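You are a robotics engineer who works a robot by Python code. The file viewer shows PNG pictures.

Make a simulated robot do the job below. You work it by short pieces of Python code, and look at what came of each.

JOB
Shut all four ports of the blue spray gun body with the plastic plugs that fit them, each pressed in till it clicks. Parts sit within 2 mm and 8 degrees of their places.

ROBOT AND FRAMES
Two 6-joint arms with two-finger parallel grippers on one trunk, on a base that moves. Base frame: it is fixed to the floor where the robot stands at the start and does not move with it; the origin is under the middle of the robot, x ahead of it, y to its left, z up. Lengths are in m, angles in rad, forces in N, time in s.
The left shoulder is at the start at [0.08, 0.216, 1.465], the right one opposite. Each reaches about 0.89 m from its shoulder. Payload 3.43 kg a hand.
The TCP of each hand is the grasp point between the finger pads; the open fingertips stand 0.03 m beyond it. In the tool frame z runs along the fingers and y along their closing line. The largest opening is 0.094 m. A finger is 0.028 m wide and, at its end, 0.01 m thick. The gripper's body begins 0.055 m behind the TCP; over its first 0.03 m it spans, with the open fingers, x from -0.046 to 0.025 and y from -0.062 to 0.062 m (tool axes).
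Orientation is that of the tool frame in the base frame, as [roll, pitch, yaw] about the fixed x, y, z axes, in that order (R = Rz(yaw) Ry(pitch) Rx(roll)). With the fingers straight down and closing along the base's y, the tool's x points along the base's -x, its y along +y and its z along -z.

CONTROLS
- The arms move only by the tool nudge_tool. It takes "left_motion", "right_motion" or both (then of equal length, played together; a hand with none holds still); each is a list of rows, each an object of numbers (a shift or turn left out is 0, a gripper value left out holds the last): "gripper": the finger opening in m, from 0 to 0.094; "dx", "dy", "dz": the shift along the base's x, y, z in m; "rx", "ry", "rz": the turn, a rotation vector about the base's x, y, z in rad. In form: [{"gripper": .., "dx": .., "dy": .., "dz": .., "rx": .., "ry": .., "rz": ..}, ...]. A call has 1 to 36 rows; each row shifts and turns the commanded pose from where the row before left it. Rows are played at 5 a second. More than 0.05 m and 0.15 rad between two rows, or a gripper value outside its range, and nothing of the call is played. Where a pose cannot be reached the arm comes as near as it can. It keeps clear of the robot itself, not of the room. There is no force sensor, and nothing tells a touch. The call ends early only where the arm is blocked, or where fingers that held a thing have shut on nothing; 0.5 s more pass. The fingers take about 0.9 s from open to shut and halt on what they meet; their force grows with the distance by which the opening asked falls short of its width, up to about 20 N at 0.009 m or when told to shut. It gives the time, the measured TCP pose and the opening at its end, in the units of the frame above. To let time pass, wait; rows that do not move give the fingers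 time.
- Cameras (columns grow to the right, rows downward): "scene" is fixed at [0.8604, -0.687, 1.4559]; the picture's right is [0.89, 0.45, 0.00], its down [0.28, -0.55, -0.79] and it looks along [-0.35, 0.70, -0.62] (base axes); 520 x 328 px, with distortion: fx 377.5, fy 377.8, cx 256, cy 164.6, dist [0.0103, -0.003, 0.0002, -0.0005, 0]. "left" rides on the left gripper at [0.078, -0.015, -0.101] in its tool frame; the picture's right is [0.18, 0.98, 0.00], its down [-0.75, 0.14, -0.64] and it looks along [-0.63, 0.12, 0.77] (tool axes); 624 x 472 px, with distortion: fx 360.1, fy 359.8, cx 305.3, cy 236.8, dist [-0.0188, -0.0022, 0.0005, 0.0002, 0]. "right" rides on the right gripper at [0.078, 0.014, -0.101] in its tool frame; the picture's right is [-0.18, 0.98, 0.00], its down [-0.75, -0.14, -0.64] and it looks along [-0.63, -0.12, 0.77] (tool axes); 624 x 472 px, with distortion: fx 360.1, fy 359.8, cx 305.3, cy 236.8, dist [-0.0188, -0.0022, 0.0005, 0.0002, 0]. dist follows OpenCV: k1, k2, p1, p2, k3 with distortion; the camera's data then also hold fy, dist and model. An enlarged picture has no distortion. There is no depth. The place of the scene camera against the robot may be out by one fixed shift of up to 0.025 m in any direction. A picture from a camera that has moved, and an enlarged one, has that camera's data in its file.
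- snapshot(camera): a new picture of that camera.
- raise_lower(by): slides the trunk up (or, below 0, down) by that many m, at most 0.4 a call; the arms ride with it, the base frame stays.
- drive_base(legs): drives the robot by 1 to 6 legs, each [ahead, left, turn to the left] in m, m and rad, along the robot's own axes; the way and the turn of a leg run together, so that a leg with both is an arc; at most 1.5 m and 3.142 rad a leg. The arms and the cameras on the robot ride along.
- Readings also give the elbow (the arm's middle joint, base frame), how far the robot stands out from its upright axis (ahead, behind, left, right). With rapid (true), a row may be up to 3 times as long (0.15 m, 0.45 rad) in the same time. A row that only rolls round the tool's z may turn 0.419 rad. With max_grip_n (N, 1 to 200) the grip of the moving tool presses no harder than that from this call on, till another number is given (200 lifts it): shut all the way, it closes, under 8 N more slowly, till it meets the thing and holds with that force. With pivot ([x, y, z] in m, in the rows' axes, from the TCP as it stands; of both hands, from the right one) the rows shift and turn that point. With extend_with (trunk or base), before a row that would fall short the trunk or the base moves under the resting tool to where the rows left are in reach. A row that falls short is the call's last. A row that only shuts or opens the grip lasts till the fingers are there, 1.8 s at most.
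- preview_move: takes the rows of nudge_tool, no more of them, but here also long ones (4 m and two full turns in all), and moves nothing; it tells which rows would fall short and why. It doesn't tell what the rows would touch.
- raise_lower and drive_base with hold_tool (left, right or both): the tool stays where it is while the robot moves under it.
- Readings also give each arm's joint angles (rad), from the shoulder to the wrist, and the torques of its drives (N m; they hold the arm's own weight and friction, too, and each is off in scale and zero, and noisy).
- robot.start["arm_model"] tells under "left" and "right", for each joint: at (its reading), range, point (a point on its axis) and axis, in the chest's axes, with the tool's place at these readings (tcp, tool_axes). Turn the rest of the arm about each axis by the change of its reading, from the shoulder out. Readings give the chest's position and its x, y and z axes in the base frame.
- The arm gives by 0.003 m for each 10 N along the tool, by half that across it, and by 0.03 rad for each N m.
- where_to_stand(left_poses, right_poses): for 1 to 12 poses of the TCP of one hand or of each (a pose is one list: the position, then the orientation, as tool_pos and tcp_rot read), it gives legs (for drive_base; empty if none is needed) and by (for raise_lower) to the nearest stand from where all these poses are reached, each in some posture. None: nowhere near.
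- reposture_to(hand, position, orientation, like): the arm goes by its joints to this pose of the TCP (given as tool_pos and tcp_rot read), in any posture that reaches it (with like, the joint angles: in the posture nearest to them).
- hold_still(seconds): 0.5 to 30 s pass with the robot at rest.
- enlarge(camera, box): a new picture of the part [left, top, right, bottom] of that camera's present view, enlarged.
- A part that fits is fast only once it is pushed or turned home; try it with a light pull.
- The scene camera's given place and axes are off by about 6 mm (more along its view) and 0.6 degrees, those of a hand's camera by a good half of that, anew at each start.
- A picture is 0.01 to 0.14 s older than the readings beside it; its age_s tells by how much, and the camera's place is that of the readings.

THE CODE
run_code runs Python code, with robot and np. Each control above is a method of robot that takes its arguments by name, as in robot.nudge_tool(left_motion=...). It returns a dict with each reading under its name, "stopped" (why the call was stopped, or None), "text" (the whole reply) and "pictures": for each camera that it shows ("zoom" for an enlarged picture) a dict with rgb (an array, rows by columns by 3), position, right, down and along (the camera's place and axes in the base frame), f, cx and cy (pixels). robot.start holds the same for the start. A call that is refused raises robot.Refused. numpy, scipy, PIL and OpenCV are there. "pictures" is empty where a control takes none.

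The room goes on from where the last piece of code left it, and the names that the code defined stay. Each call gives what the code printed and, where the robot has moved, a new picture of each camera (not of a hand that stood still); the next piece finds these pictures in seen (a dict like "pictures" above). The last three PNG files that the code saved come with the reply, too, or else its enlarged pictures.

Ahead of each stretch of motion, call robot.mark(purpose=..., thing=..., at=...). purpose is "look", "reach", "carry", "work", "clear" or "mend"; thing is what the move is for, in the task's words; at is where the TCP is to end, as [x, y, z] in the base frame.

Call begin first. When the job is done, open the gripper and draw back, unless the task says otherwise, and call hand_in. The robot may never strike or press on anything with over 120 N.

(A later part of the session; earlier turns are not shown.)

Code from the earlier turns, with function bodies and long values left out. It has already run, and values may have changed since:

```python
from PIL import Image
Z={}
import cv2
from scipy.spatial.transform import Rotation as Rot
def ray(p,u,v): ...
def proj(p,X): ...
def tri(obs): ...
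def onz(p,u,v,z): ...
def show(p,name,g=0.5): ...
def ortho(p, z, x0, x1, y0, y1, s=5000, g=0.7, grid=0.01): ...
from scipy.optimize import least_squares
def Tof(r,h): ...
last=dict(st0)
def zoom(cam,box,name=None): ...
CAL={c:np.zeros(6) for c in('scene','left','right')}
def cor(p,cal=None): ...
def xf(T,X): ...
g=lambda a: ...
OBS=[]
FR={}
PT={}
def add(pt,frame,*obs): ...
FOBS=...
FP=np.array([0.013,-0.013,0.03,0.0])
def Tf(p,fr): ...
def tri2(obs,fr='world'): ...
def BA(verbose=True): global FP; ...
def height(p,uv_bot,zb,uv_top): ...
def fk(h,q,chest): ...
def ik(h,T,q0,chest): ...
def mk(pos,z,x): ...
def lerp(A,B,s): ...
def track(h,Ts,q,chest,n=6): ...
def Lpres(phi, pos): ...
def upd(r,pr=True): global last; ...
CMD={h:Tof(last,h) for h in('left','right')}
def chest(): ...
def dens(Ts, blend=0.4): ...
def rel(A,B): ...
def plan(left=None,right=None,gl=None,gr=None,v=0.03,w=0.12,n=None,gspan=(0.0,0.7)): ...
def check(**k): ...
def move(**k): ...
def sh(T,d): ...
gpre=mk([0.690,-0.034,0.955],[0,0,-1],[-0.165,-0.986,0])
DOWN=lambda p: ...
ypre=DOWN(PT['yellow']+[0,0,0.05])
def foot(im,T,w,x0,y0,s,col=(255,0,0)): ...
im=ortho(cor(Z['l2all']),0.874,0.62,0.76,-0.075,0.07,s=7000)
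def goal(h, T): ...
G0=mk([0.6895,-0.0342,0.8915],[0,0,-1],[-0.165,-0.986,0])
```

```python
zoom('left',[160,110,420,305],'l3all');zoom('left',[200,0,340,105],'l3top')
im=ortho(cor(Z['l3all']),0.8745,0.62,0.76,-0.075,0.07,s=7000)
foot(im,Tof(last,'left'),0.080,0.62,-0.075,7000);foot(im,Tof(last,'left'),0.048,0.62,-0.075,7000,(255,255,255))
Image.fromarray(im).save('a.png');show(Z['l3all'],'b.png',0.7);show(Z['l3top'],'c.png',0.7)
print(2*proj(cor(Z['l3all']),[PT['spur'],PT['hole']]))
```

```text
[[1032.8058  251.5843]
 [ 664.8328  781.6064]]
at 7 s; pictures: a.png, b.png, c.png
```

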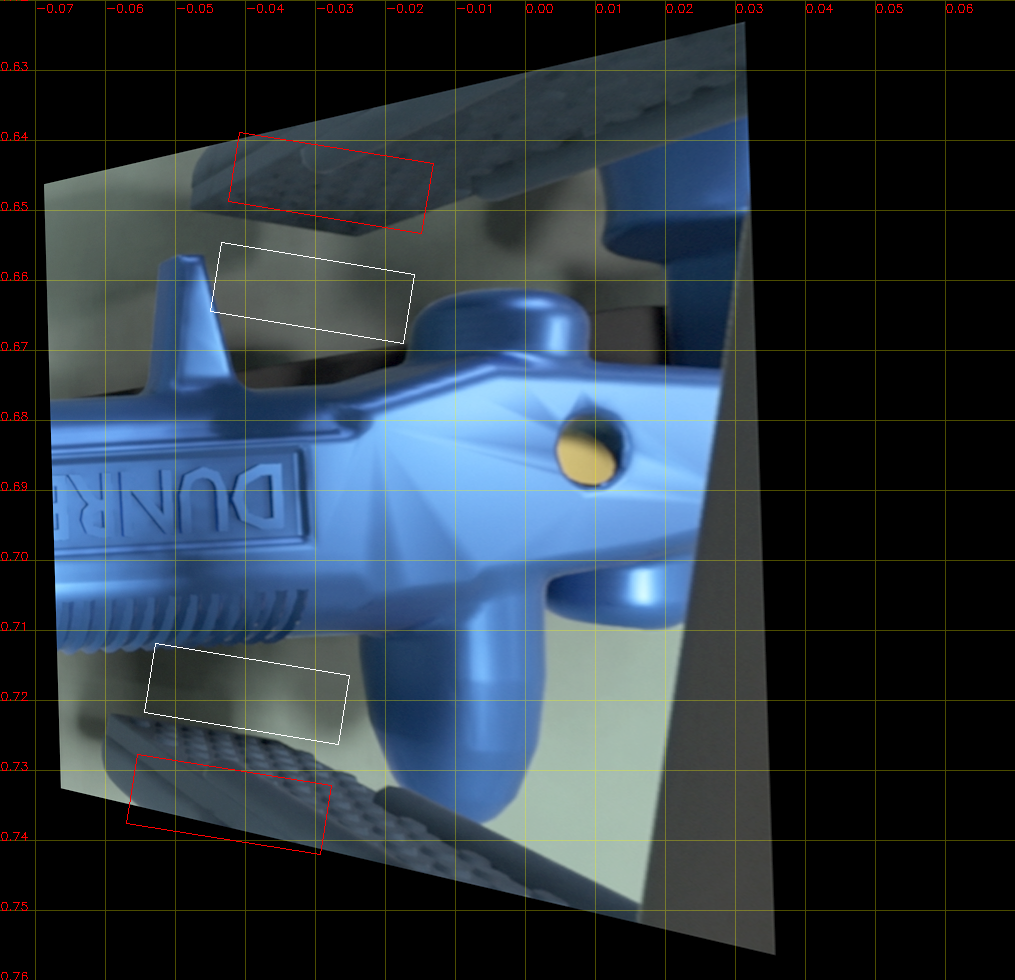

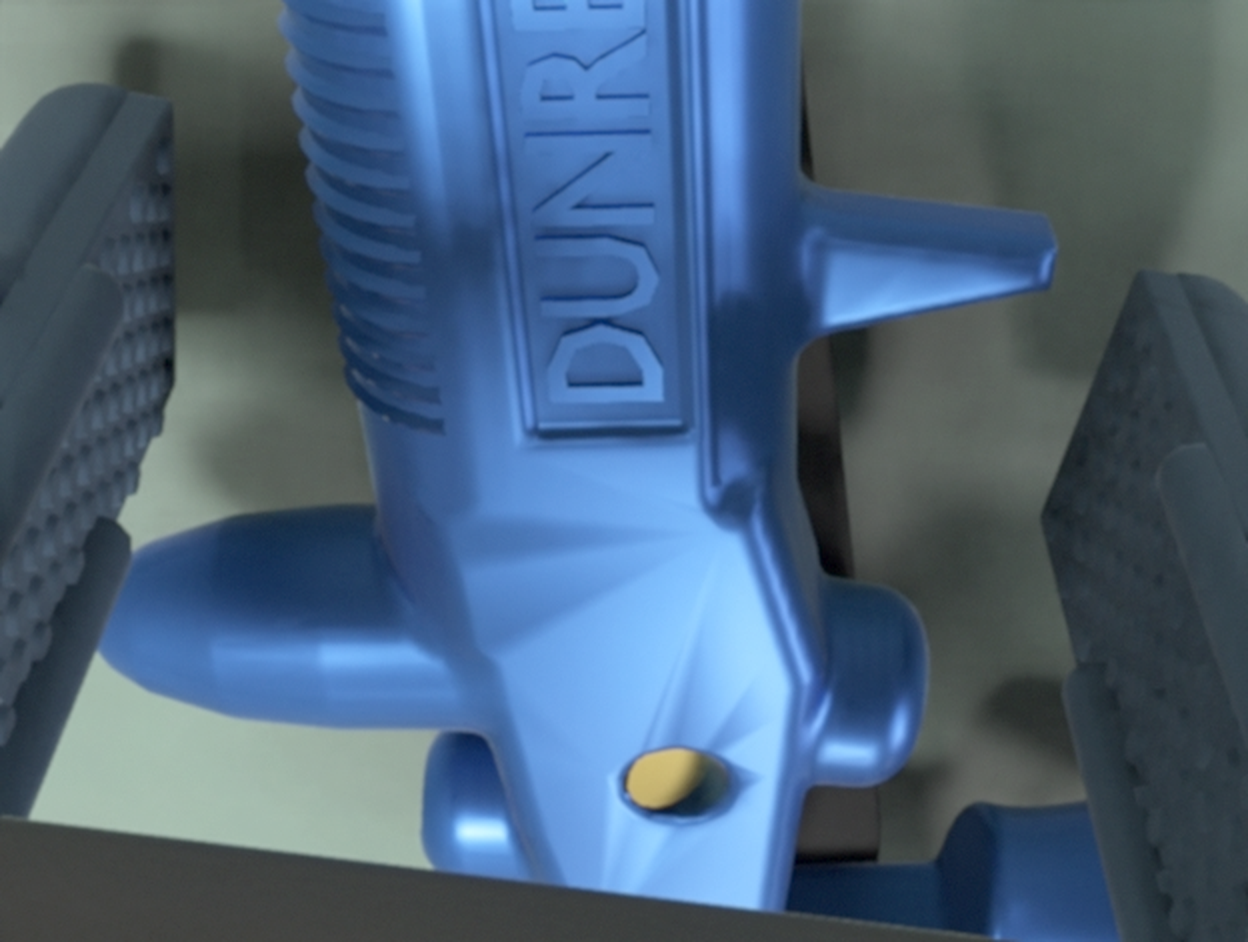

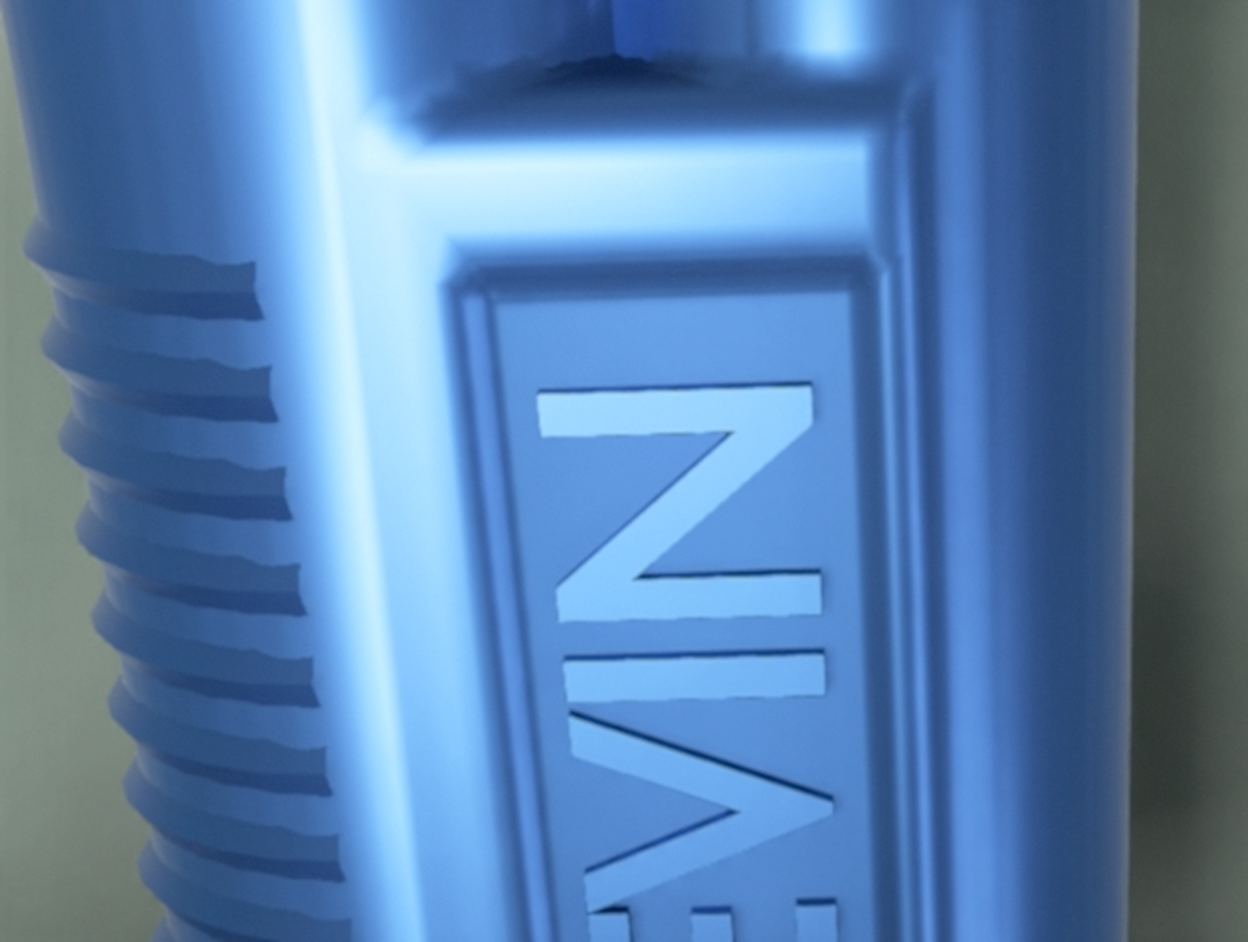

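```python
Tgrasp=Tof(last,'left')
def grip(h,g): 
    return upd(robot.nudge_tool(**{h+'_motion':[{'gripper':float(g)}]}))
r=grip('left',0.0)
zoom('left',[160,110,420,305],'l4all');zoom('left',[200,0,340,105],'l4top');zoom('scene',[280,145,350,218],'s4')
```

```text
t 8.5 stopped None
  left [0.6884, -0.0349, 0.8909] [-3.141, -0.003, -1.734] w 0.0421 q [-0.464, 0.316, 0.0, 1.26, 0.003, -1.576, 1.873] tau [-1.11, 15.64, -0.68, 7.58, -0.02, 0.13, -0.42]
  right [0.7135, -0.4111, 1.0001] [3.141, 0.0, 3.141] w 0.0939 q [0.335, 0.339, 0.0, 1.566, 0.0, -1.904, -0.335] tau [-0.74, 12.41, 0.53, 4.81, -0.01, 0.01, 0.12]
at 9 s; pictures: scene, left, 046_zoom.png, 047_zoom.png, 048_zoom.png
```

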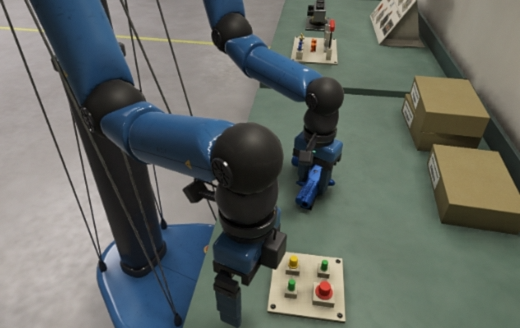

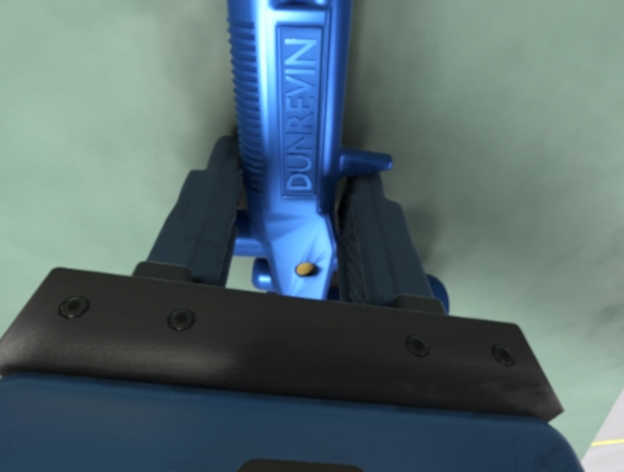

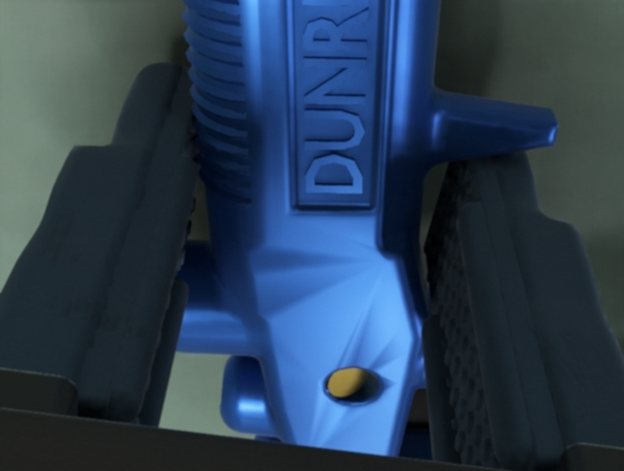

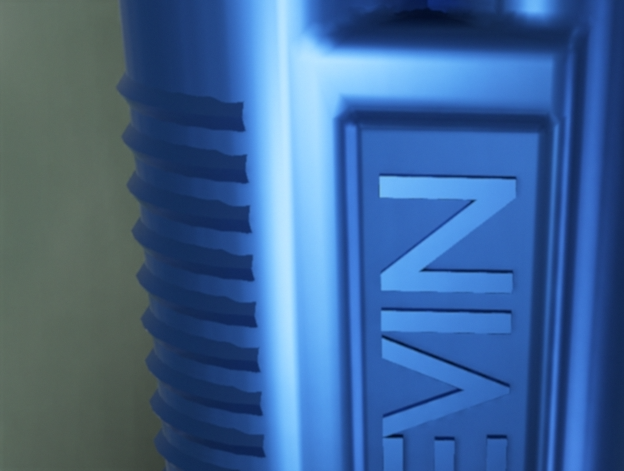

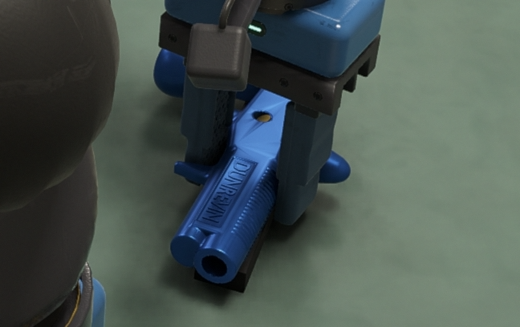

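```python
Tgrasp=Tof(last,'left')
GM={k:PT[k].copy() for k in('hole','dimple','spur','hport')}
show(Z['lB'],'a.png',0.7)
for k,obs in{'N1':[('l3top',269,196),('lB',149.5,270.5)],'N2':[('l3top',406,192),('lB',142,223.5)],'D1':[('l3all',275,202),('l2all',282.5,107.5)],'D2':[('l3all',331.5,200.5),('l2all',319,106.5)]}.items():
    X,e=tri2(obs);print(k,X,e)
    GM[k]=onz(cor(Z[obs[0][0]]),obs[0][1],obs[0][2],0.8852)
GM['hole']=onz(cor(Z['l3all']),338.5,392,0.8856);GM['spur']=onz(cor(Z['l3all']),524,126,0.8778)
print(GM)
H=np.linalg.inv(Z['l3all']['T']['left'])   # gun frame -> left tool
def pnp(obs,H0,sig_r=0.05):
    c=np.array([0.69,-0.035,0.874])
    def M(x):
        D=np.eye(4);D[:3,:3]=Rot.from_rotvec(x[3:]).as_matrix();D[:3,3]=x[:3]+c-D[:3,:3]@c;return H0@D
    def f(x):
        r=[]
        for n,k,u,v in obs:
            p=cor(Z[n]);X=xf(p['T']['left']@M(x),GM[k]);dist=np.linalg.norm(X-p['position'])
            r+=list((proj(p,X)-[u,v])/p['f']*dist/0.0002)
        return np.r_[r,x[3:]/sig_r,x[:3]/0.005]
    s=least_squares(f,np.zeros(6),x_scale=0.001);print('pnp',(s.x[:3]*1000).round(1),np.degrees(s.x[3:]).round(2),'res',s.fun[:-6].round(1));return M(s.x)
H=pnp([('l4top','N1',380,175),('l4top','N2',516,178),('l4all','D1',305,191),('l4all','D2',362,194),('l4all','hole',353,385),('l4all','spur',553,126)],H)
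zc=0.8742
def ang(a): return np.array([np.cos(np.radians(a)),np.sin(np.radians(a)),0])
PORT={'handle':(GM['hport'],ang(-86.5)),'low':(np.array([0.7098,0.011,zc]),ang(1.5)),'up':(np.array([0.7035,0.0315,zc]),ang(1.5)),'nose':(np.array([0.6165,0.0335,zc]),ang(170))}
def portframe(k):
    c,n=PORT[k];z=-n;y=np.array([0,0,1.]);return mk(c,z,np.cross(y,z))
def WP(pos,pitch=45):
    a=np.radians(pitch);return mk(pos,[np.sin(a),0,-np.cos(a)],[-np.cos(a),0,-np.sin(a)])
def present(k,W): return W@np.linalg.inv(H@portframe(k))
def along(T,z,x=0,y=0): return sh(T,T[:3,:3]@[x,y,z])
Wh=WP([0.695,-0.12,1.07]);Wl=WP([0.72,-0.12,1.02]);Wn=WP([0.66,-0.12,1.03])
Lh=present('handle',Wh);Ll=present('low',Wl);Ln=present('nose',Wn)
print(Lh[:3,3],Ll[:3,3],Ln[:3,3])
GP=np.array([[0.705,-0.11,zc],[0.68,-0.11,zc],[0.618,0.05,zc],[0.615,0.018,zc],[0.66,0.068,zc],[0.738,-0.012,zc],[0.625,0.033,zc-0.018]])
for L in(Lh,Ll,Ln): print(xf(L@H,GP).min(0),xf(L@H,GP).max(0))
track('left',[('handle',Lh),('rear',Ll),('mid',Lh),('nose',Ln),('back',Tgrasp)],np.array(last['left_joint angles']),chest())
track('right',[('y',ypre),('h',along(Wh,-0.07)),('y',ypre),('l',along(Wl,-0.07)),('y',ypre),('n',along(Wn,-0.07))],np.array(last['right_joint angles']),chest())
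up=sh(CMD['left'],[0,0,0.07])
rows,poses=plan(left=[up,Lh],right=[ypre],gr=0.032)
for T in poses['left']: print(T[:3,3],xf(T@H,GP).min(0))
```

```text
N1 [ 0.6967 -0.0898  0.8883] [0.0002 0.0002]
N2 [ 0.6886 -0.0901  0.8876] [0.0002 0.0002]
D1 [ 0.6945 -0.0429  0.8876] [0.0004 0.0004]
D2 [ 0.6865 -0.0433  0.8876] [0.0005 0.0005]
{'hole': array([ 0.6842, -0.0019,  0.8856]), 'dimple': array([0.6851, 0.0316, 0.8853]), 'spur': array([ 0.6577, -0.0508,  0.8778]), 'hport': array([ 0.705 , -0.1092,  0.8742]), 'N1': array([ 0.6969, -0.0893,  0.8852]), 'N2': array([ 0.6885, -0.0897,  0.8852]), 'D1': array([ 0.6943, -0.0412,  0.8852]), 'D2': array([ 0.686 , -0.0417,  0.8852])}
pnp [-1.2 -1.6 -1. ] [ 0.14 -0.31 -2.89] res [-0.1 -0.   0.  -0.   0.2  0.9 -0.3 -1.   0.  -0.   0.1  0.2]
[ 0.743  -0.102   1.0097] [ 0.7027 -0.1021  0.9754] [ 0.7578 -0.1021  1.0067]
[ 0.6779 -0.138   0.8994] [ 0.7979 -0.12    1.0705]
[ 0.6402 -0.138   0.9117] [ 0.8134 -0.12    1.0271]
[ 0.6473 -0.138   0.9566] [ 0.8283 -0.12    1.0603]
handle [-0.15  0.46  0.    0.76  1.62 -1.43  0.25] err 0.0000 min|j6| 1.25
rear [-0.17  0.35  0.    0.81  1.63 -1.41 -1.34] err 0.0000 min|j6| 1.41
mid [-0.15  0.46  0.    0.76  1.62 -1.43  0.25] err 0.0000 min|j6| 1.42
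nose [-0.15  0.54  0.    0.6   1.64 -1.44  1.98] err 0.0000 min|j6| 1.44
back [-0.47  0.32  0.    1.26  0.   -1.57  1.88] err 0.0000 min|j6| 1.48
y [ 0.02  0.3   0.    1.44  0.   -1.73 -0.02] err 0.0000 min|j6| 1.73
h [-0.54 -0.13  0.    2.35 -0.37 -1.52  0.42] err 0.0000 min|j6| 1.52
y [ 0.02  0.3   0.    1.44  0.   -1.73 -0.02] err 0.0000 min|j6| 1.57
l [-0.49 -0.13  0.    2.18 -0.35 -1.34  0.44] err 0.0000 min|j6| 1.34
y [ 0.02  0.3   0.    1.44  0.   -1.73 -0.02] err 0.0000 min|j6| 1.42
n [-0.61 -0.27  0.    2.34 -0.42 -1.4   0.54] err 0.0000 min|j6| 1.40
[ 0.6877 -0.035   0.9025] [ 0.6141 -0.1123  0.8662]
[ 0.6877 -0.035   0.9259] [ 0.6141 -0.1123  0.8897]
[ 0.6902 -0.038   0.9513] [ 0.6187 -0.1166  0.9087]
[ 0.6942 -0.0429  0.9613] [ 0.6266 -0.1226  0.9089]
[ 0.6983 -0.0478  0.968 ] [ 0.6348 -0.1275  0.9063]
[ 0.7023 -0.0527  0.9732] [ 0.6434 -0.1314  0.903 ]
[ 0.7063 -0.0576  0.9775] [ 0.6522 -0.1341  0.8996]
[ 0.7104 -0.0625  0.9812] [ 0.6612 -0.1358  0.8966]
[ 0.7144 -0.0673  0.9848] [ 0.6703 -0.1364  0.8945]
[ 0.7184 -0.0722  0.9883] [ 0.675  -0.1362  0.8911]
[ 0.7225 -0.0771  0.9918] [ 0.675  -0.1351  0.8886]
[ 0.7265 -0.082   0.9953] [ 0.6751 -0.1332  0.8876]
[ 0.7305 -0.0869  0.9988] [ 0.6753 -0.1307  0.8881]
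[ 0.7346 -0.0918  1.0023] [ 0.6758 -0.1276  0.8901]
[ 0.7386 -0.0967  1.0058] [ 0.6766 -0.1241  0.8936]
[ 0.7416 -0.1003  1.0085] [ 0.6774 -0.1326  0.8973]
[ 0.743  -0.102   1.0097] [ 0.6779 -0.138   0.8994]
at 9 s; pictures: a.png
```

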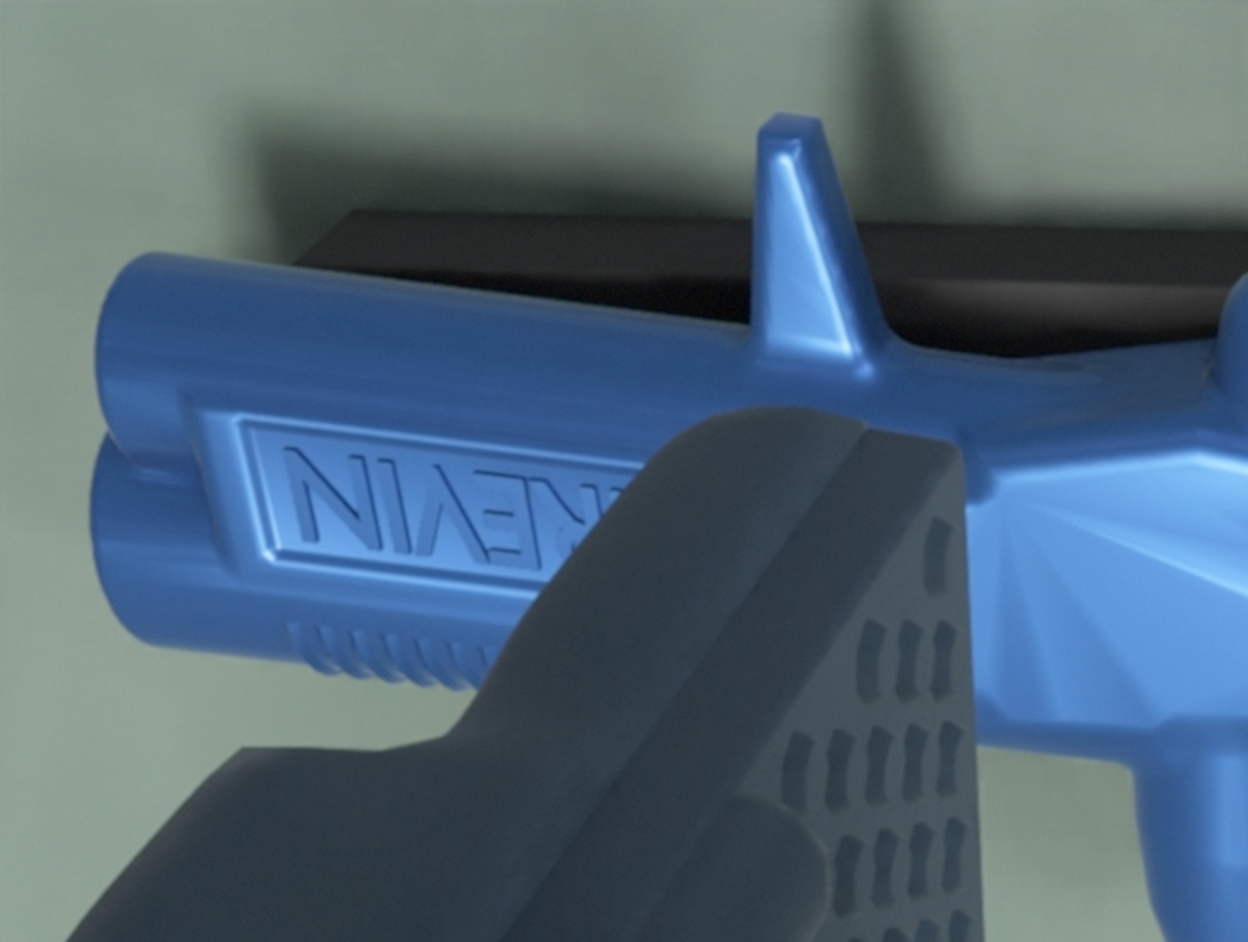

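```python
for k,o in{'N1':('l3top',269,196),'N2':('l3top',406,192),'D1':('l3all',275,202),'D2':('l3all',331.5,200.5)}.items(): GM[k]=onz(cor(Z[o[0]]),o[1],o[2],0.8877)
H=pnp([('l4top','N1',380,175),('l4top','N2',516,178),('l4all','D1',305,191),('l4all','D2',362,194),('l4all','hole',353,385),('l4all','spur',553,126)],np.linalg.inv(Z['l3all']['T']['left']))
Lh=present('handle',Wh)
robot.mark(purpose='carry',thing='blue spray gun body, held up for the plugs',at=[float(x) for x in Lh[:3,3]])
r=move(left=[sh(CMD['left'],[0,0,0.085]),goal('left',Lh)],right=[ypre],gr=0.032)
zoom('left',[160,110,420,305],'l5all');zoom('left',[200,0,340,105],'l5top')
def zat(cam,X,half,name):
    p=robot.snapshot(camera=cam)['pictures'][cam];p['cam']=cam;u,v=proj(cor(p),X)
    Hh,Ww=p['rgb'].shape[:2];hv=half*Hh/Ww
    u=np.clip(u,half,Ww-half);v=np.clip(v,hv,Hh-hv)
    return zoom(cam,[u-half,v-hv,u+half,v+hv],name)
zat('right',PT['yellow'],80,'r5');print(proj(cor(Z['r5']),PT['yellow']))
```

```text
pnp [-1.2 -1.7 -0.9] [-0.05 -0.08 -2.79] res [-0.2 -0.1 -0.1 -0.1  0.5  0.9  0.1 -0.9 -0.2 -0.1 -0.   0.3]
t 12.7 stopped None
  left [0.7442, -0.1016, 1.0104] [-1.574, -0.609, 3.139] w 0.042 q [-0.15, 0.45, 0.0, 0.77, 1.621, -1.431, 0.253] tau [-0.84, 18.6, -0.48, 7.96, 1.75, -0.76, -0.26]
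  right [0.7334, -0.2652, 0.9377] [-3.14, -0.002, 3.138] w 0.0317 q [0.021, 0.298, 0.0, 1.431, 0.0, -1.733, -0.021] tau [-0.16, 11.6, 0.59, 5.09, 0.08, 0.11, 0.09]
  off left [1.9 0.7 0.2] [ 0.006 -0.001  0.001]
  off right [ 0.9  1.6 -1.1] [-0.002  0.002 -0.004]
[312.1283 236.338 ]
at 13 s; pictures: scene, right, left, 051_zoom.png, 052_zoom.png, 054_zoom.png
```

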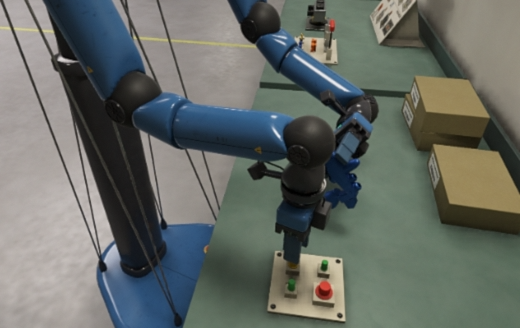

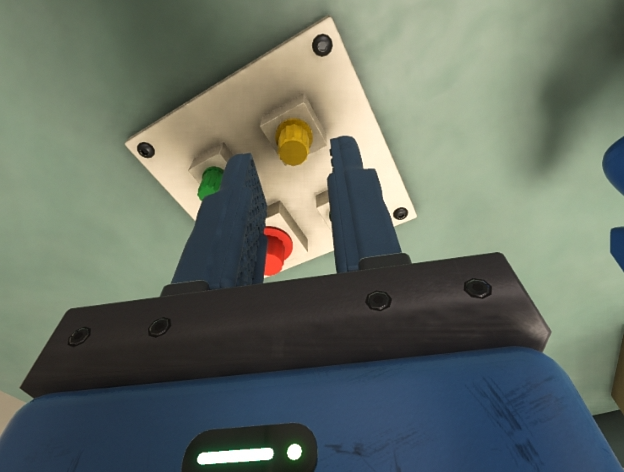

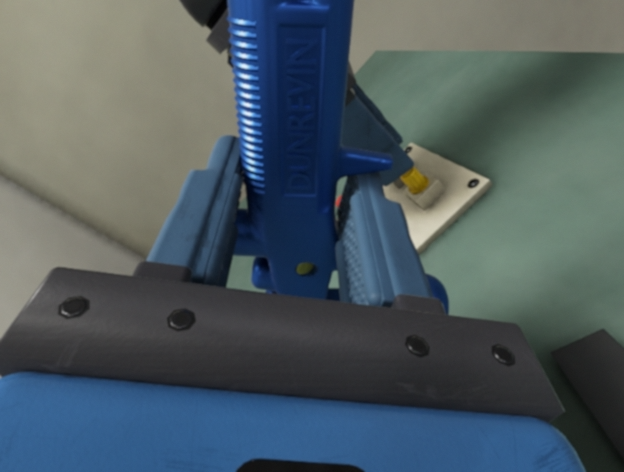

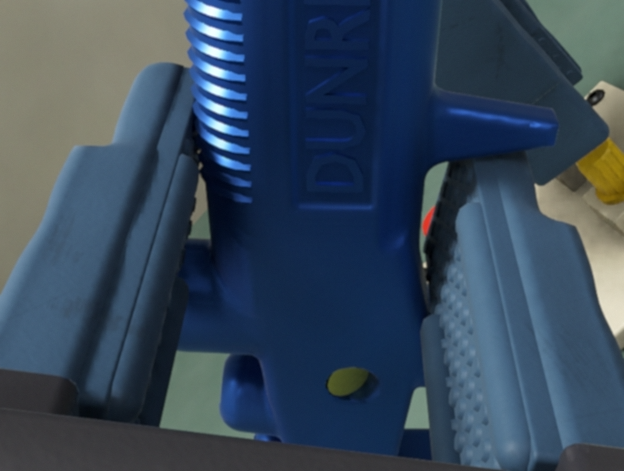

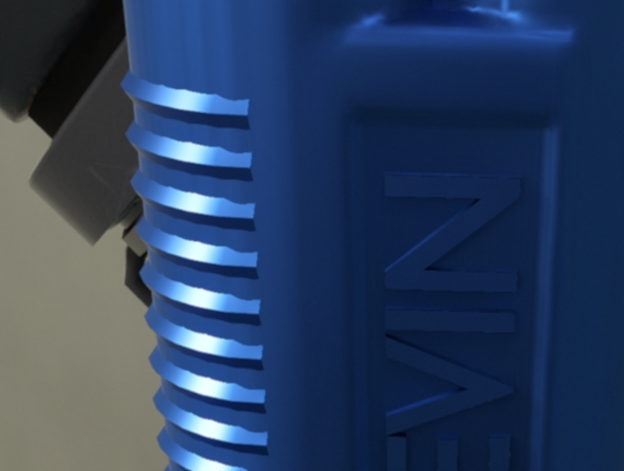

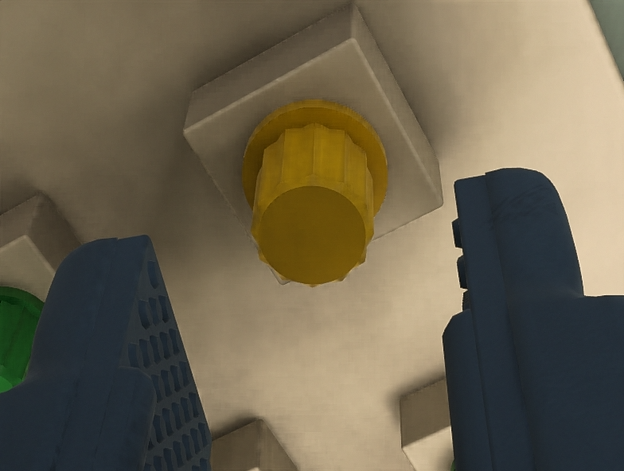

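```python
add('yellow','world',('r5',312,235));add('blkY2','world',('r5',183.5,131))
zoom('right',[115,5,425,240],'r5all');zoom('left',[390,135,500,220],'l5p')
BA(False);print({k:PT[k] for k in('yellow','greenNE','greenSW','blkY2')})
tgt=PT['yellow']+[0,0,0.0155]
robot.mark(purpose='reach',thing='yellow plastic plug',at=[float(x) for x in tgt])
r=move(right=[goal('right',DOWN(tgt))],v=0.02)
zat('right',PT['yellow'],80,'r6');print(proj(cor(Z['r6']),PT['yellow']))
show(Z['r5all'],'a.png',0.8);show(Z['l5p'],'b.png',0.8);show(Z['r6'],'c.png',0.8)
```

```text
{'yellow': array([ 0.7328, -0.2677,  0.8896]), 'greenNE': array([ 0.7862, -0.25  ,  0.8887]), 'greenSW': array([ 0.7485, -0.315 ,  0.8896]), 'blkY2': array([ 0.7247, -0.2836,  0.8704])}
t 14.2 stopped None
  left [0.7444, -0.1016, 1.01] [-1.573, -0.61, 3.141] w 0.042 q [-0.15, 0.449, 0.0, 0.77, 1.62, -1.431, 0.255] tau [-0.81, 19.44, -0.54, 7.66, 1.82, -0.82, -0.3]
  right [0.7317, -0.2679, 0.906] [-3.14, -0.002, 3.138] w 0.0317 q [0.026, 0.295, 0.0, 1.335, 0.0, -1.634, -0.024] tau [-0.93, 11.59, 0.31, 5.06, 0.07, 0.01, 0.14]
  off left [ 2.1  0.7 -0.2] [ 0.005 -0.     0.003]
  off right [-0.2  1.4 -0.2] [-0.003  0.004 -0.007]
[312.0361 236.0404]
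at 14 s; pictures: scene, right, a.png, b.png, c.png
```

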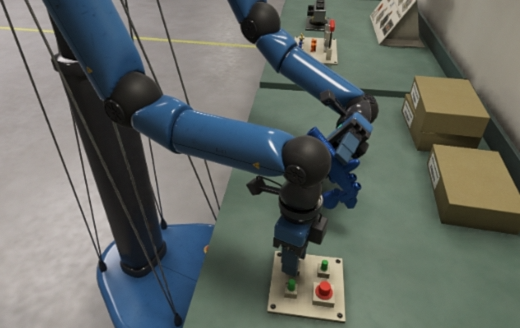

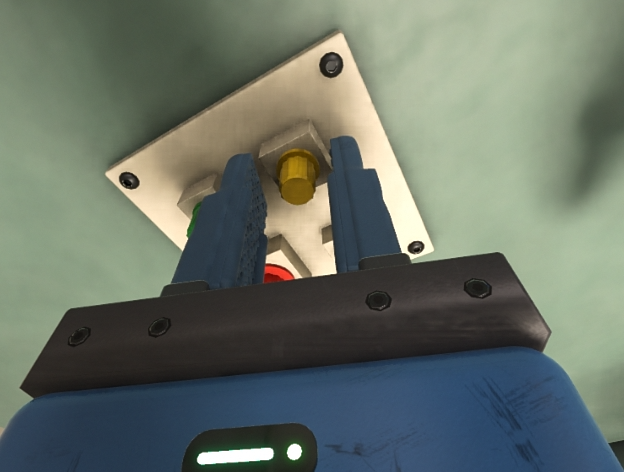

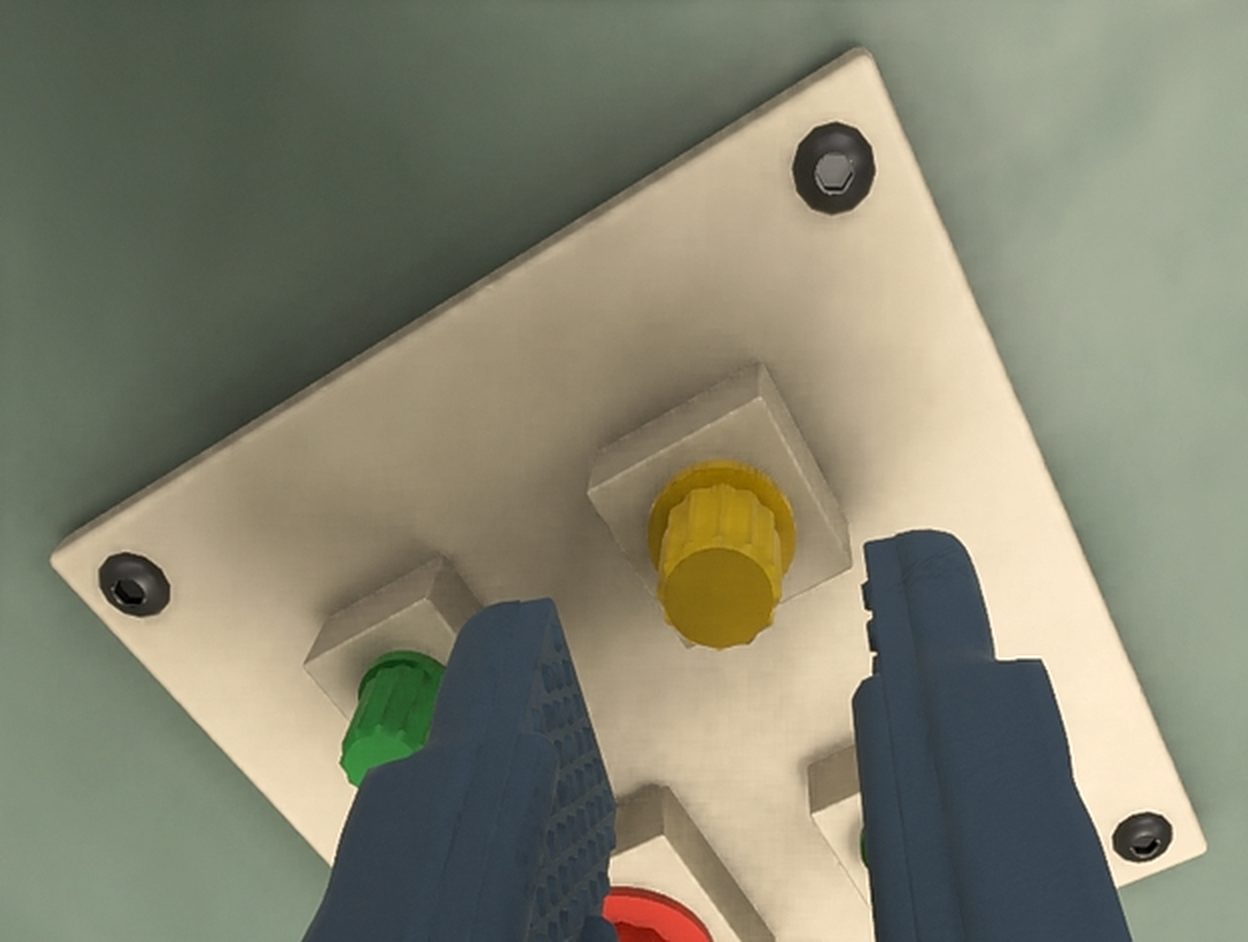

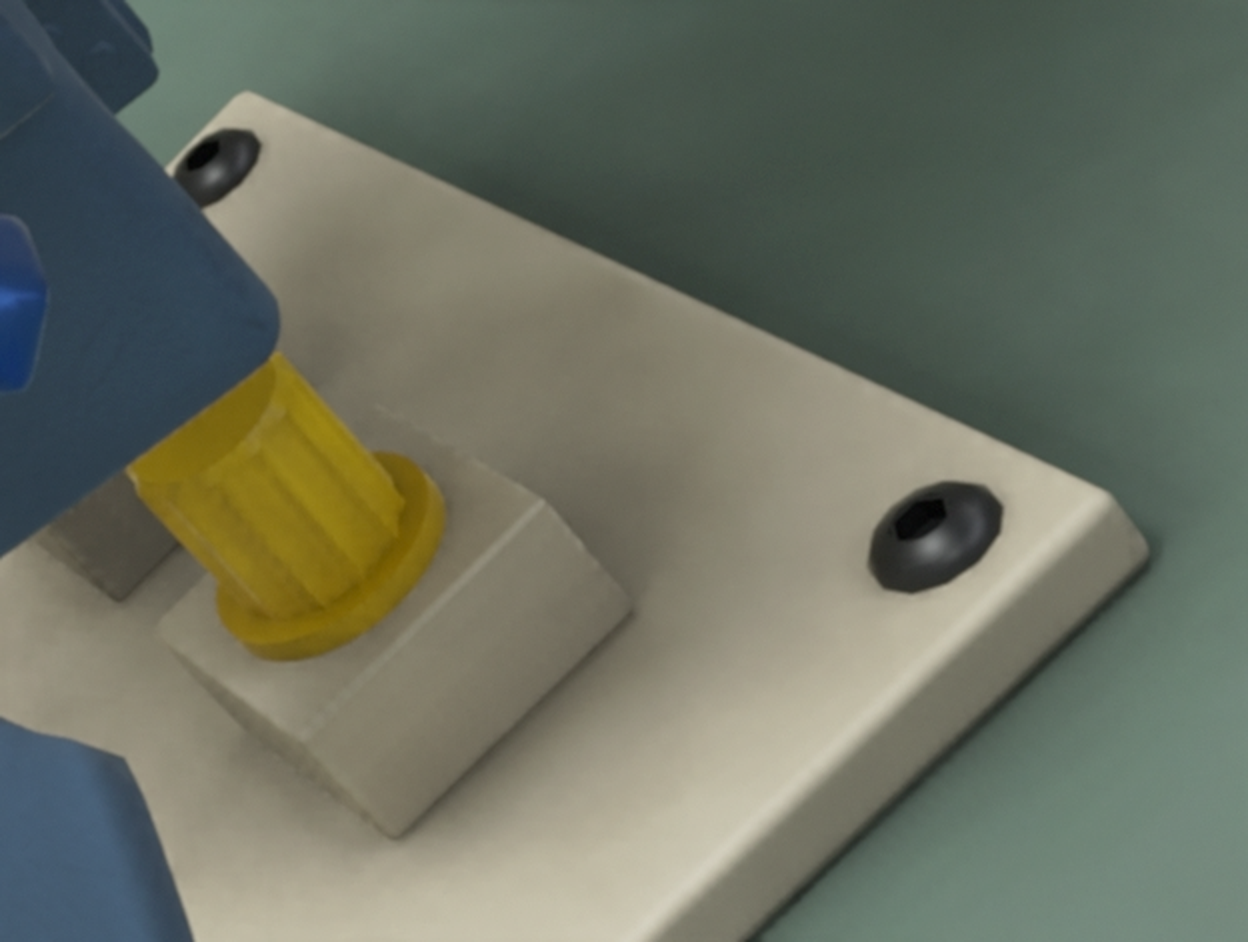

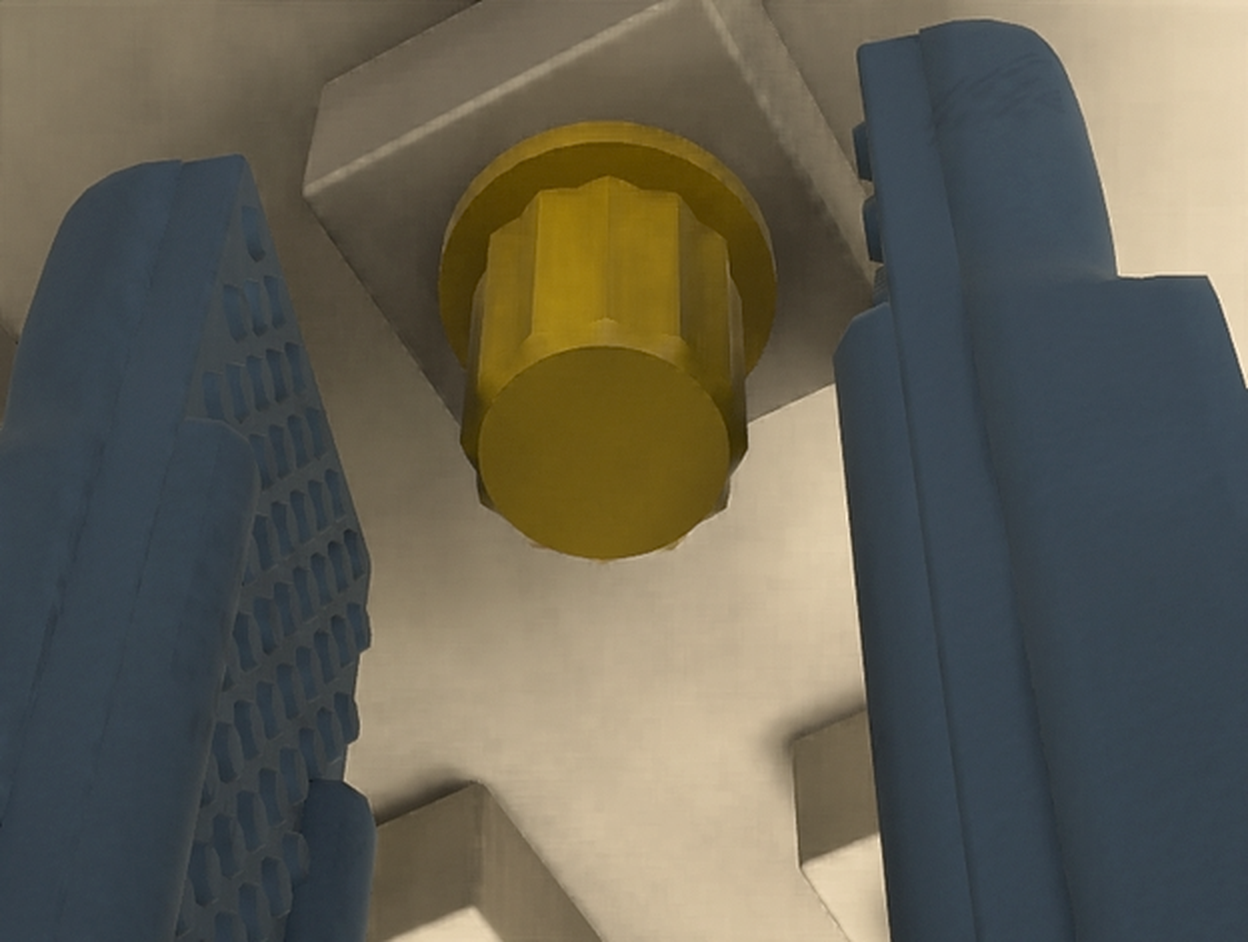

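```python
r=grip('right',0.0)
zoom('right',[240,110,360,215],'r7')
FOBS=[o for o in FOBS if not(o[0]=='rf1' and o[2]==-1)]
FOBS+=[('r6','right',1,-1,121.8,77),('r6','right',-1,-1,185.5,282.5),('r6','right',1,1,428,22),('l3all','left',1,-1,86.5,49),('l3all','left',-1,-1,88,192),('l3all','left',1,1,570,134.5),('l3all','left',-1,1,520,261)]
add('yellow','world',('r6',302,226));add('blkY2','world',('r6',151.5,96),('l5p',191,202))
add('scrNW','world',('r5all',417,87.5),('l5p',459.5,259.5));add('scrSW','world',('r5all',63.5,296),('l5p',101.5,76.5));add('scrNE','world',('r5all',573,423))
add('blkY3','world',('r5',354,36),('l5p',271.5,249.5),('r1a',397,154));add('plNE','world',('r5all',604,426))
def key(p,h): return (h,)+tuple(np.round(p['T'][h][:3,3],4))
def shiftcam(p,h,d):
    c=p['T'][h][:3,3];R=Rot.from_rotvec(d[3:]).as_matrix();q=dict(p)
    q['position']=c+R@(p['position']-c)+d[:3]
    for a in('right','down','along'): q[a]=R@p[a]
    return q
def BA(verbose=True):
    global FP,DP
    names=[k for k in FR if sum(o[1]==k for o in OBS)>1]
    X0=[tri2([(o[0],o[2],o[3]) for o in OBS if o[1]==k])[0] for k in names]
    obs=[o for o in OBS if o[1] in names]
    keys=sorted({key(Z[o[0]],Z[o[0]]['cam']) for o in obs if Z[o[0]]['cam']!='scene'}|{key(Z[o[0]],o[1]) for o in FOBS})
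    x0=np.concatenate([CAL['scene'],CAL['left'],CAL['right'],FP]+X0+[np.zeros(6*len(keys))]);m=22+3*len(names)
    def res(x):
        cal={'scene':x[:6],'left':x[6:12],'right':x[12:18]};fp=x[18:22];P=dict(zip(names,x[22:m].reshape(-1,3)));D=dict(zip(keys,x[m:].reshape(-1,6)))
        C={}
        def c(n):
            if n not in C:
                C[n]=cor(Z[n],cal);h=Z[n]['cam']
                if h!='scene': C[n]=shiftcam(C[n],h,D[key(Z[n],h)])
            return C[n]
        r=[]
        for n,k,u,v in obs:
            X=P[k];dist=np.linalg.norm(X-c(n)['position']);sig=np.hypot(0.0003*dist,0.00015)
            r+=list((proj(c(n),X)-[u,v])/Z[n]['f']*dist/sig)
        for n,h,sx,sy,u,v in FOBS:
            T=Z[n]['T'][h];dd=D[key(Z[n],h)]
            X=T[:3,3]+dd[:3]+Rot.from_rotvec(dd[3:]).as_matrix()@T[:3,:3]@[fp[0] if sx>0 else fp[1],sy*(Z[n]['w'][h]/2+fp[3]),fp[2]];dist=np.linalg.norm(X-c(n)['position'])
            r+=list((proj(c(n),X)-[u,v])/Z[n]['f']*dist/(0.0002 if Z[n]['cam']==h else 0.0004))
        r+=list(x[:6]/[.014,.014,.016,.007,.007,.007])+list(x[6:12]/[.003,.003,.004,.005,.005,.005])+list(x[12:18]/[.003,.003,.004,.005,.005,.005])
        r+=[(fp[0]+fp[1])/0.001,(fp[0]-fp[1]-0.027)/0.002,(fp[2]-0.03)/0.0007,fp[3]/0.001]
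        r+=list((x[m:].reshape(-1,6)/[.0005,.0005,.0005,.0015,.0015,.0015]).ravel())
        return np.array(r)
    s=least_squares(res,x0,x_scale=0.001,max_nfev=6)
    x=s.x;CAL['scene'],CAL['left'],CAL['right'],FP=x[:6],x[6:12],x[12:18],x[18:22]
    PT.update(zip(names,x[22:m].reshape(-1,3)));DP=dict(zip(keys,x[m:].reshape(-1,6)))
    sd=np.sqrt(np.diag(np.linalg.inv(s.jac.T@s.jac)))
    if verbose:
        print('cost',s.cost,len(s.fun))
        for i,c in enumerate(CAL): print(c,CAL[c],sd[6*i:6*i+6])
        print('FP',FP)
        for i,k in enumerate(names): print(k,PT[k])
        for k in keys: print(k[0],np.array(k[1:]),DP[k])
        rr=s.fun[:2*(len(obs)+len(FOBS))].reshape(-1,2)
        for o,e in zip(obs+FOBS,rr):
            if np.abs(e).max()>1.5: print('  big',o,e)
BA()
```

```text
t 15.0 stopped None
  left [0.7443, -0.1016, 1.0101] [-1.573, -0.61, 3.141] w 0.042 q [-0.15, 0.449, 0.0, 0.77, 1.62, -1.431, 0.255] tau [-0.88, 19.06, -0.35, 7.9, 1.87, -0.8, -0.3]
  right [0.732, -0.268, 0.9056] [3.139, 0.005, 3.14] w 0.0136 q [0.028, 0.291, 0.0, 1.339, 0.003, -1.627, -0.026] tau [-1.04, 11.68, 0.42, 4.97, 0.02, 0.03, 0.09]
cost 289.4777273941293 206
scene [0.003  0.018  0.0055 0.0116 0.0045 0.0025] [0.0018 0.0018 0.0014 0.0022 0.0022 0.0017]
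left [ 0.0032  0.0007 -0.0008 -0.007   0.0052 -0.0008] [0.0003 0.0006 0.0005 0.002  0.0017 0.0012]
right [ 0.004   0.0039 -0.0044  0.0025  0.0019  0.0009] [0.0003 0.0006 0.0006 0.0028 0.0018 0.0014]
FP [ 0.013  -0.0146  0.0294  0.0008]
hole [ 0.6857 -0.0027  0.8876]
dimple [0.6855 0.031  0.8874]
hport [ 0.7053 -0.1093  0.8761]
barc [ 0.6841 -0.0985  0.8515]
barc2 [ 0.7094 -0.097   0.8513]
spur [ 0.6593 -0.0513  0.8796]
scrNE [ 0.8029 -0.2125  0.861 ]
plNE [ 0.8086 -0.2016  0.858 ]
yellow [ 0.7327 -0.2673  0.8914]
greenNE [ 0.7861 -0.25    0.8908]
greenSW [ 0.7484 -0.3147  0.8913]
scrNW [ 0.6969 -0.2467  0.8616]
scrSW [ 0.7311 -0.3531  0.8613]
blkY [ 0.7484 -0.275   0.8719]
blkY2 [ 0.7246 -0.2831  0.8723]
blkY3 [ 0.717  -0.2592  0.8729]
left [0.6097 0.0625 1.0851] [-0.0001 -0.0005  0.     -0.0006 -0.0004 -0.0005]
left [ 0.6904 -0.035   0.8911] [-0. -0.  0.  0.  0. -0.]
left [ 0.6918 -0.0332  0.955 ] [-0.0006  0.0003 -0.0004 -0.0003  0.0006 -0.0007]
left [ 0.7442 -0.1016  1.0104] [ 0.0003  0.0002 -0.0003  0.0004 -0.0004  0.0005]
right [ 0.5219 -0.3696  0.9999] [ 0.0001  0.0004  0.0002  0.0002  0.0002 -0.    ]
right [ 0.7131 -0.4108  1.0005] [-0.0009 -0.0006  0.0005  0.0009 -0.0002 -0.0005]
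right [ 0.7317 -0.2679  0.906 ] [ 0.0009  0.0005  0.0004  0.0001 -0.0002  0.    ]
right [ 0.7334 -0.2652  0.9377] [ 0.0003 -0.0003 -0.0004 -0.0002  0.0005  0.0014]
  big ('sB', 'spur', 120, 17.5) [-0.3948  1.9243]
  big ('plate', 'plNE', 414, 46) [-1.7713  0.184 ]
  big ('r5', 'blkY3', 354, 36) [-0.285   2.6218]
  big ('r1a', 'blkY3', 397, 154) [ 0.0584 -1.8688]
  big ('rf2', 'right', 1, -1, 289, 62) [-3.3919  0.0862]
  big ('rf1', 'right', 1, 1, 181, 92) [-3.9898  0.5085]
  big ('lf2', 'left', 1, -1, 408, 67) [7.3996 2.8745]
  big ('lf2', 'left', -1, -1, 423, 396) [6.6993 3.6093]
  big ('lf1', 'left', 1, 1, 274, 76) [6.6697 2.3471]
  big ('lf1', 'left', -1, 1, 143, 380) [6.1342 1.9978]
  big ('r6', 'right', 1, -1, 121.8, 77) [ 3.014  -0.8943]
  big ('r6', 'right', -1, -1, 185.5, 282.5) [2.8878 0.6324]
  big ('r6', 'right', 1, 1, 428, 22) [ 3.5782 -0.0709]
  big ('l3all', 'left', 1, -1, 86.5, 49) [-7.5272 -2.7925]
  big ('l3all', 'left', -1, -1, 88, 192) [-7.8941 -2.5239]
  big ('l3all', 'left', 1, 1, 570, 134.5) [-5.7921 -2.7217]
  big ('l3all', 'left', -1, 1, 520, 261) [-6.1413 -3.7592]
at 15 s; pictures: scene, right, 063_zoom.png
```

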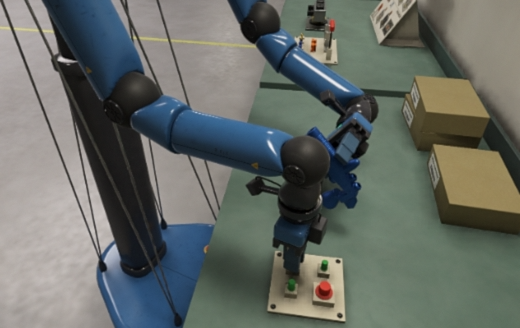

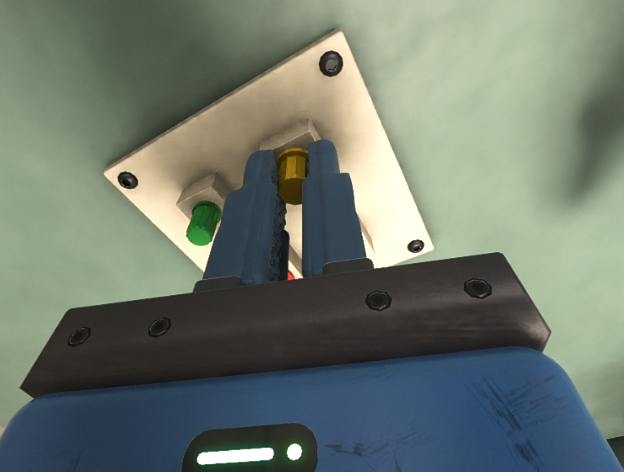

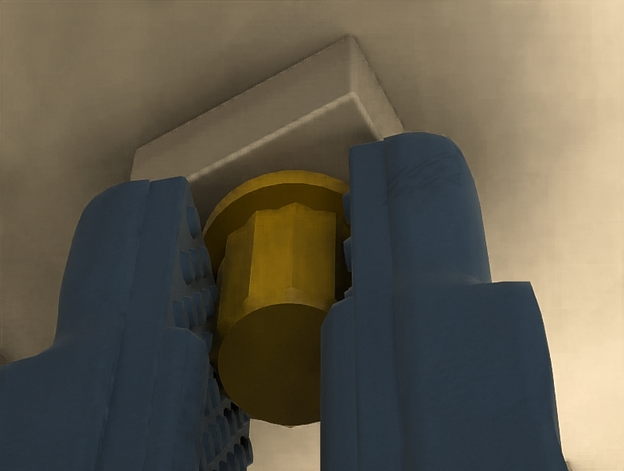

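```python
def camT(p):
    T=np.eye(4);T[:3,:3]=Rot.from_matrix(np.stack([p['right'],p['down'],p['along']],1)).as_matrix();T[:3,3]=p['position'];return T
seenk=set()
for n,p in Z.items():
    h=p['cam']
    if h!='scene' and (key(p,h),tuple(p['position'])) not in seenk:
        seenk.add((key(p,h),tuple(p['position'])));M=np.linalg.inv(p['T'][h])@camT(p);print(n,h,M[:3,3],Rot.from_matrix(M[:3,:3]).as_rotvec(),p['position'])
```

```text
lA left [ 0.0773 -0.0153 -0.1015] [-0.5798 -0.4813  1.3262] [0.5324 0.0472 1.1866]
rA right [ 0.0776  0.0147 -0.1024] [-0.5066 -0.6092  1.677 ] [ 0.4443 -0.355   1.1023]
r1a right [ 0.0767  0.0163 -0.102 ] [-0.5052 -0.6103  1.6752] [ 0.6364 -0.3945  1.1025]
l2all left [ 0.077  -0.0137 -0.1015] [-0.5789 -0.4806  1.3238] [ 0.6927 -0.1119  1.0561]
l3all left [ 0.077  -0.0125 -0.1013] [-0.5803 -0.4841  1.3236] [ 0.6902 -0.1127  0.9927]
l4all left [ 0.0772 -0.0155 -0.1019] [-0.5801 -0.482   1.3277] [ 0.6911 -0.1133  0.993 ]
l5all left [ 0.0784 -0.0153 -0.1011] [-0.5795 -0.4849  1.3222] [ 0.6891 -0.0004  1.068 ]
r5 right [ 0.0769  0.0138 -0.1028] [-0.5062 -0.6086  1.6759] [ 0.6568 -0.251   1.0406]
r6 right [ 0.0774  0.0132 -0.1026] [-0.5059 -0.6055  1.6752] [ 0.6546 -0.2543  1.0087]
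r7 right [ 0.0753  0.0142 -0.1023] [-0.5053 -0.6094  1.6792] [ 0.6562 -0.2539  1.0076]
at 15 s; pictures: none, as the robot has not moved
```

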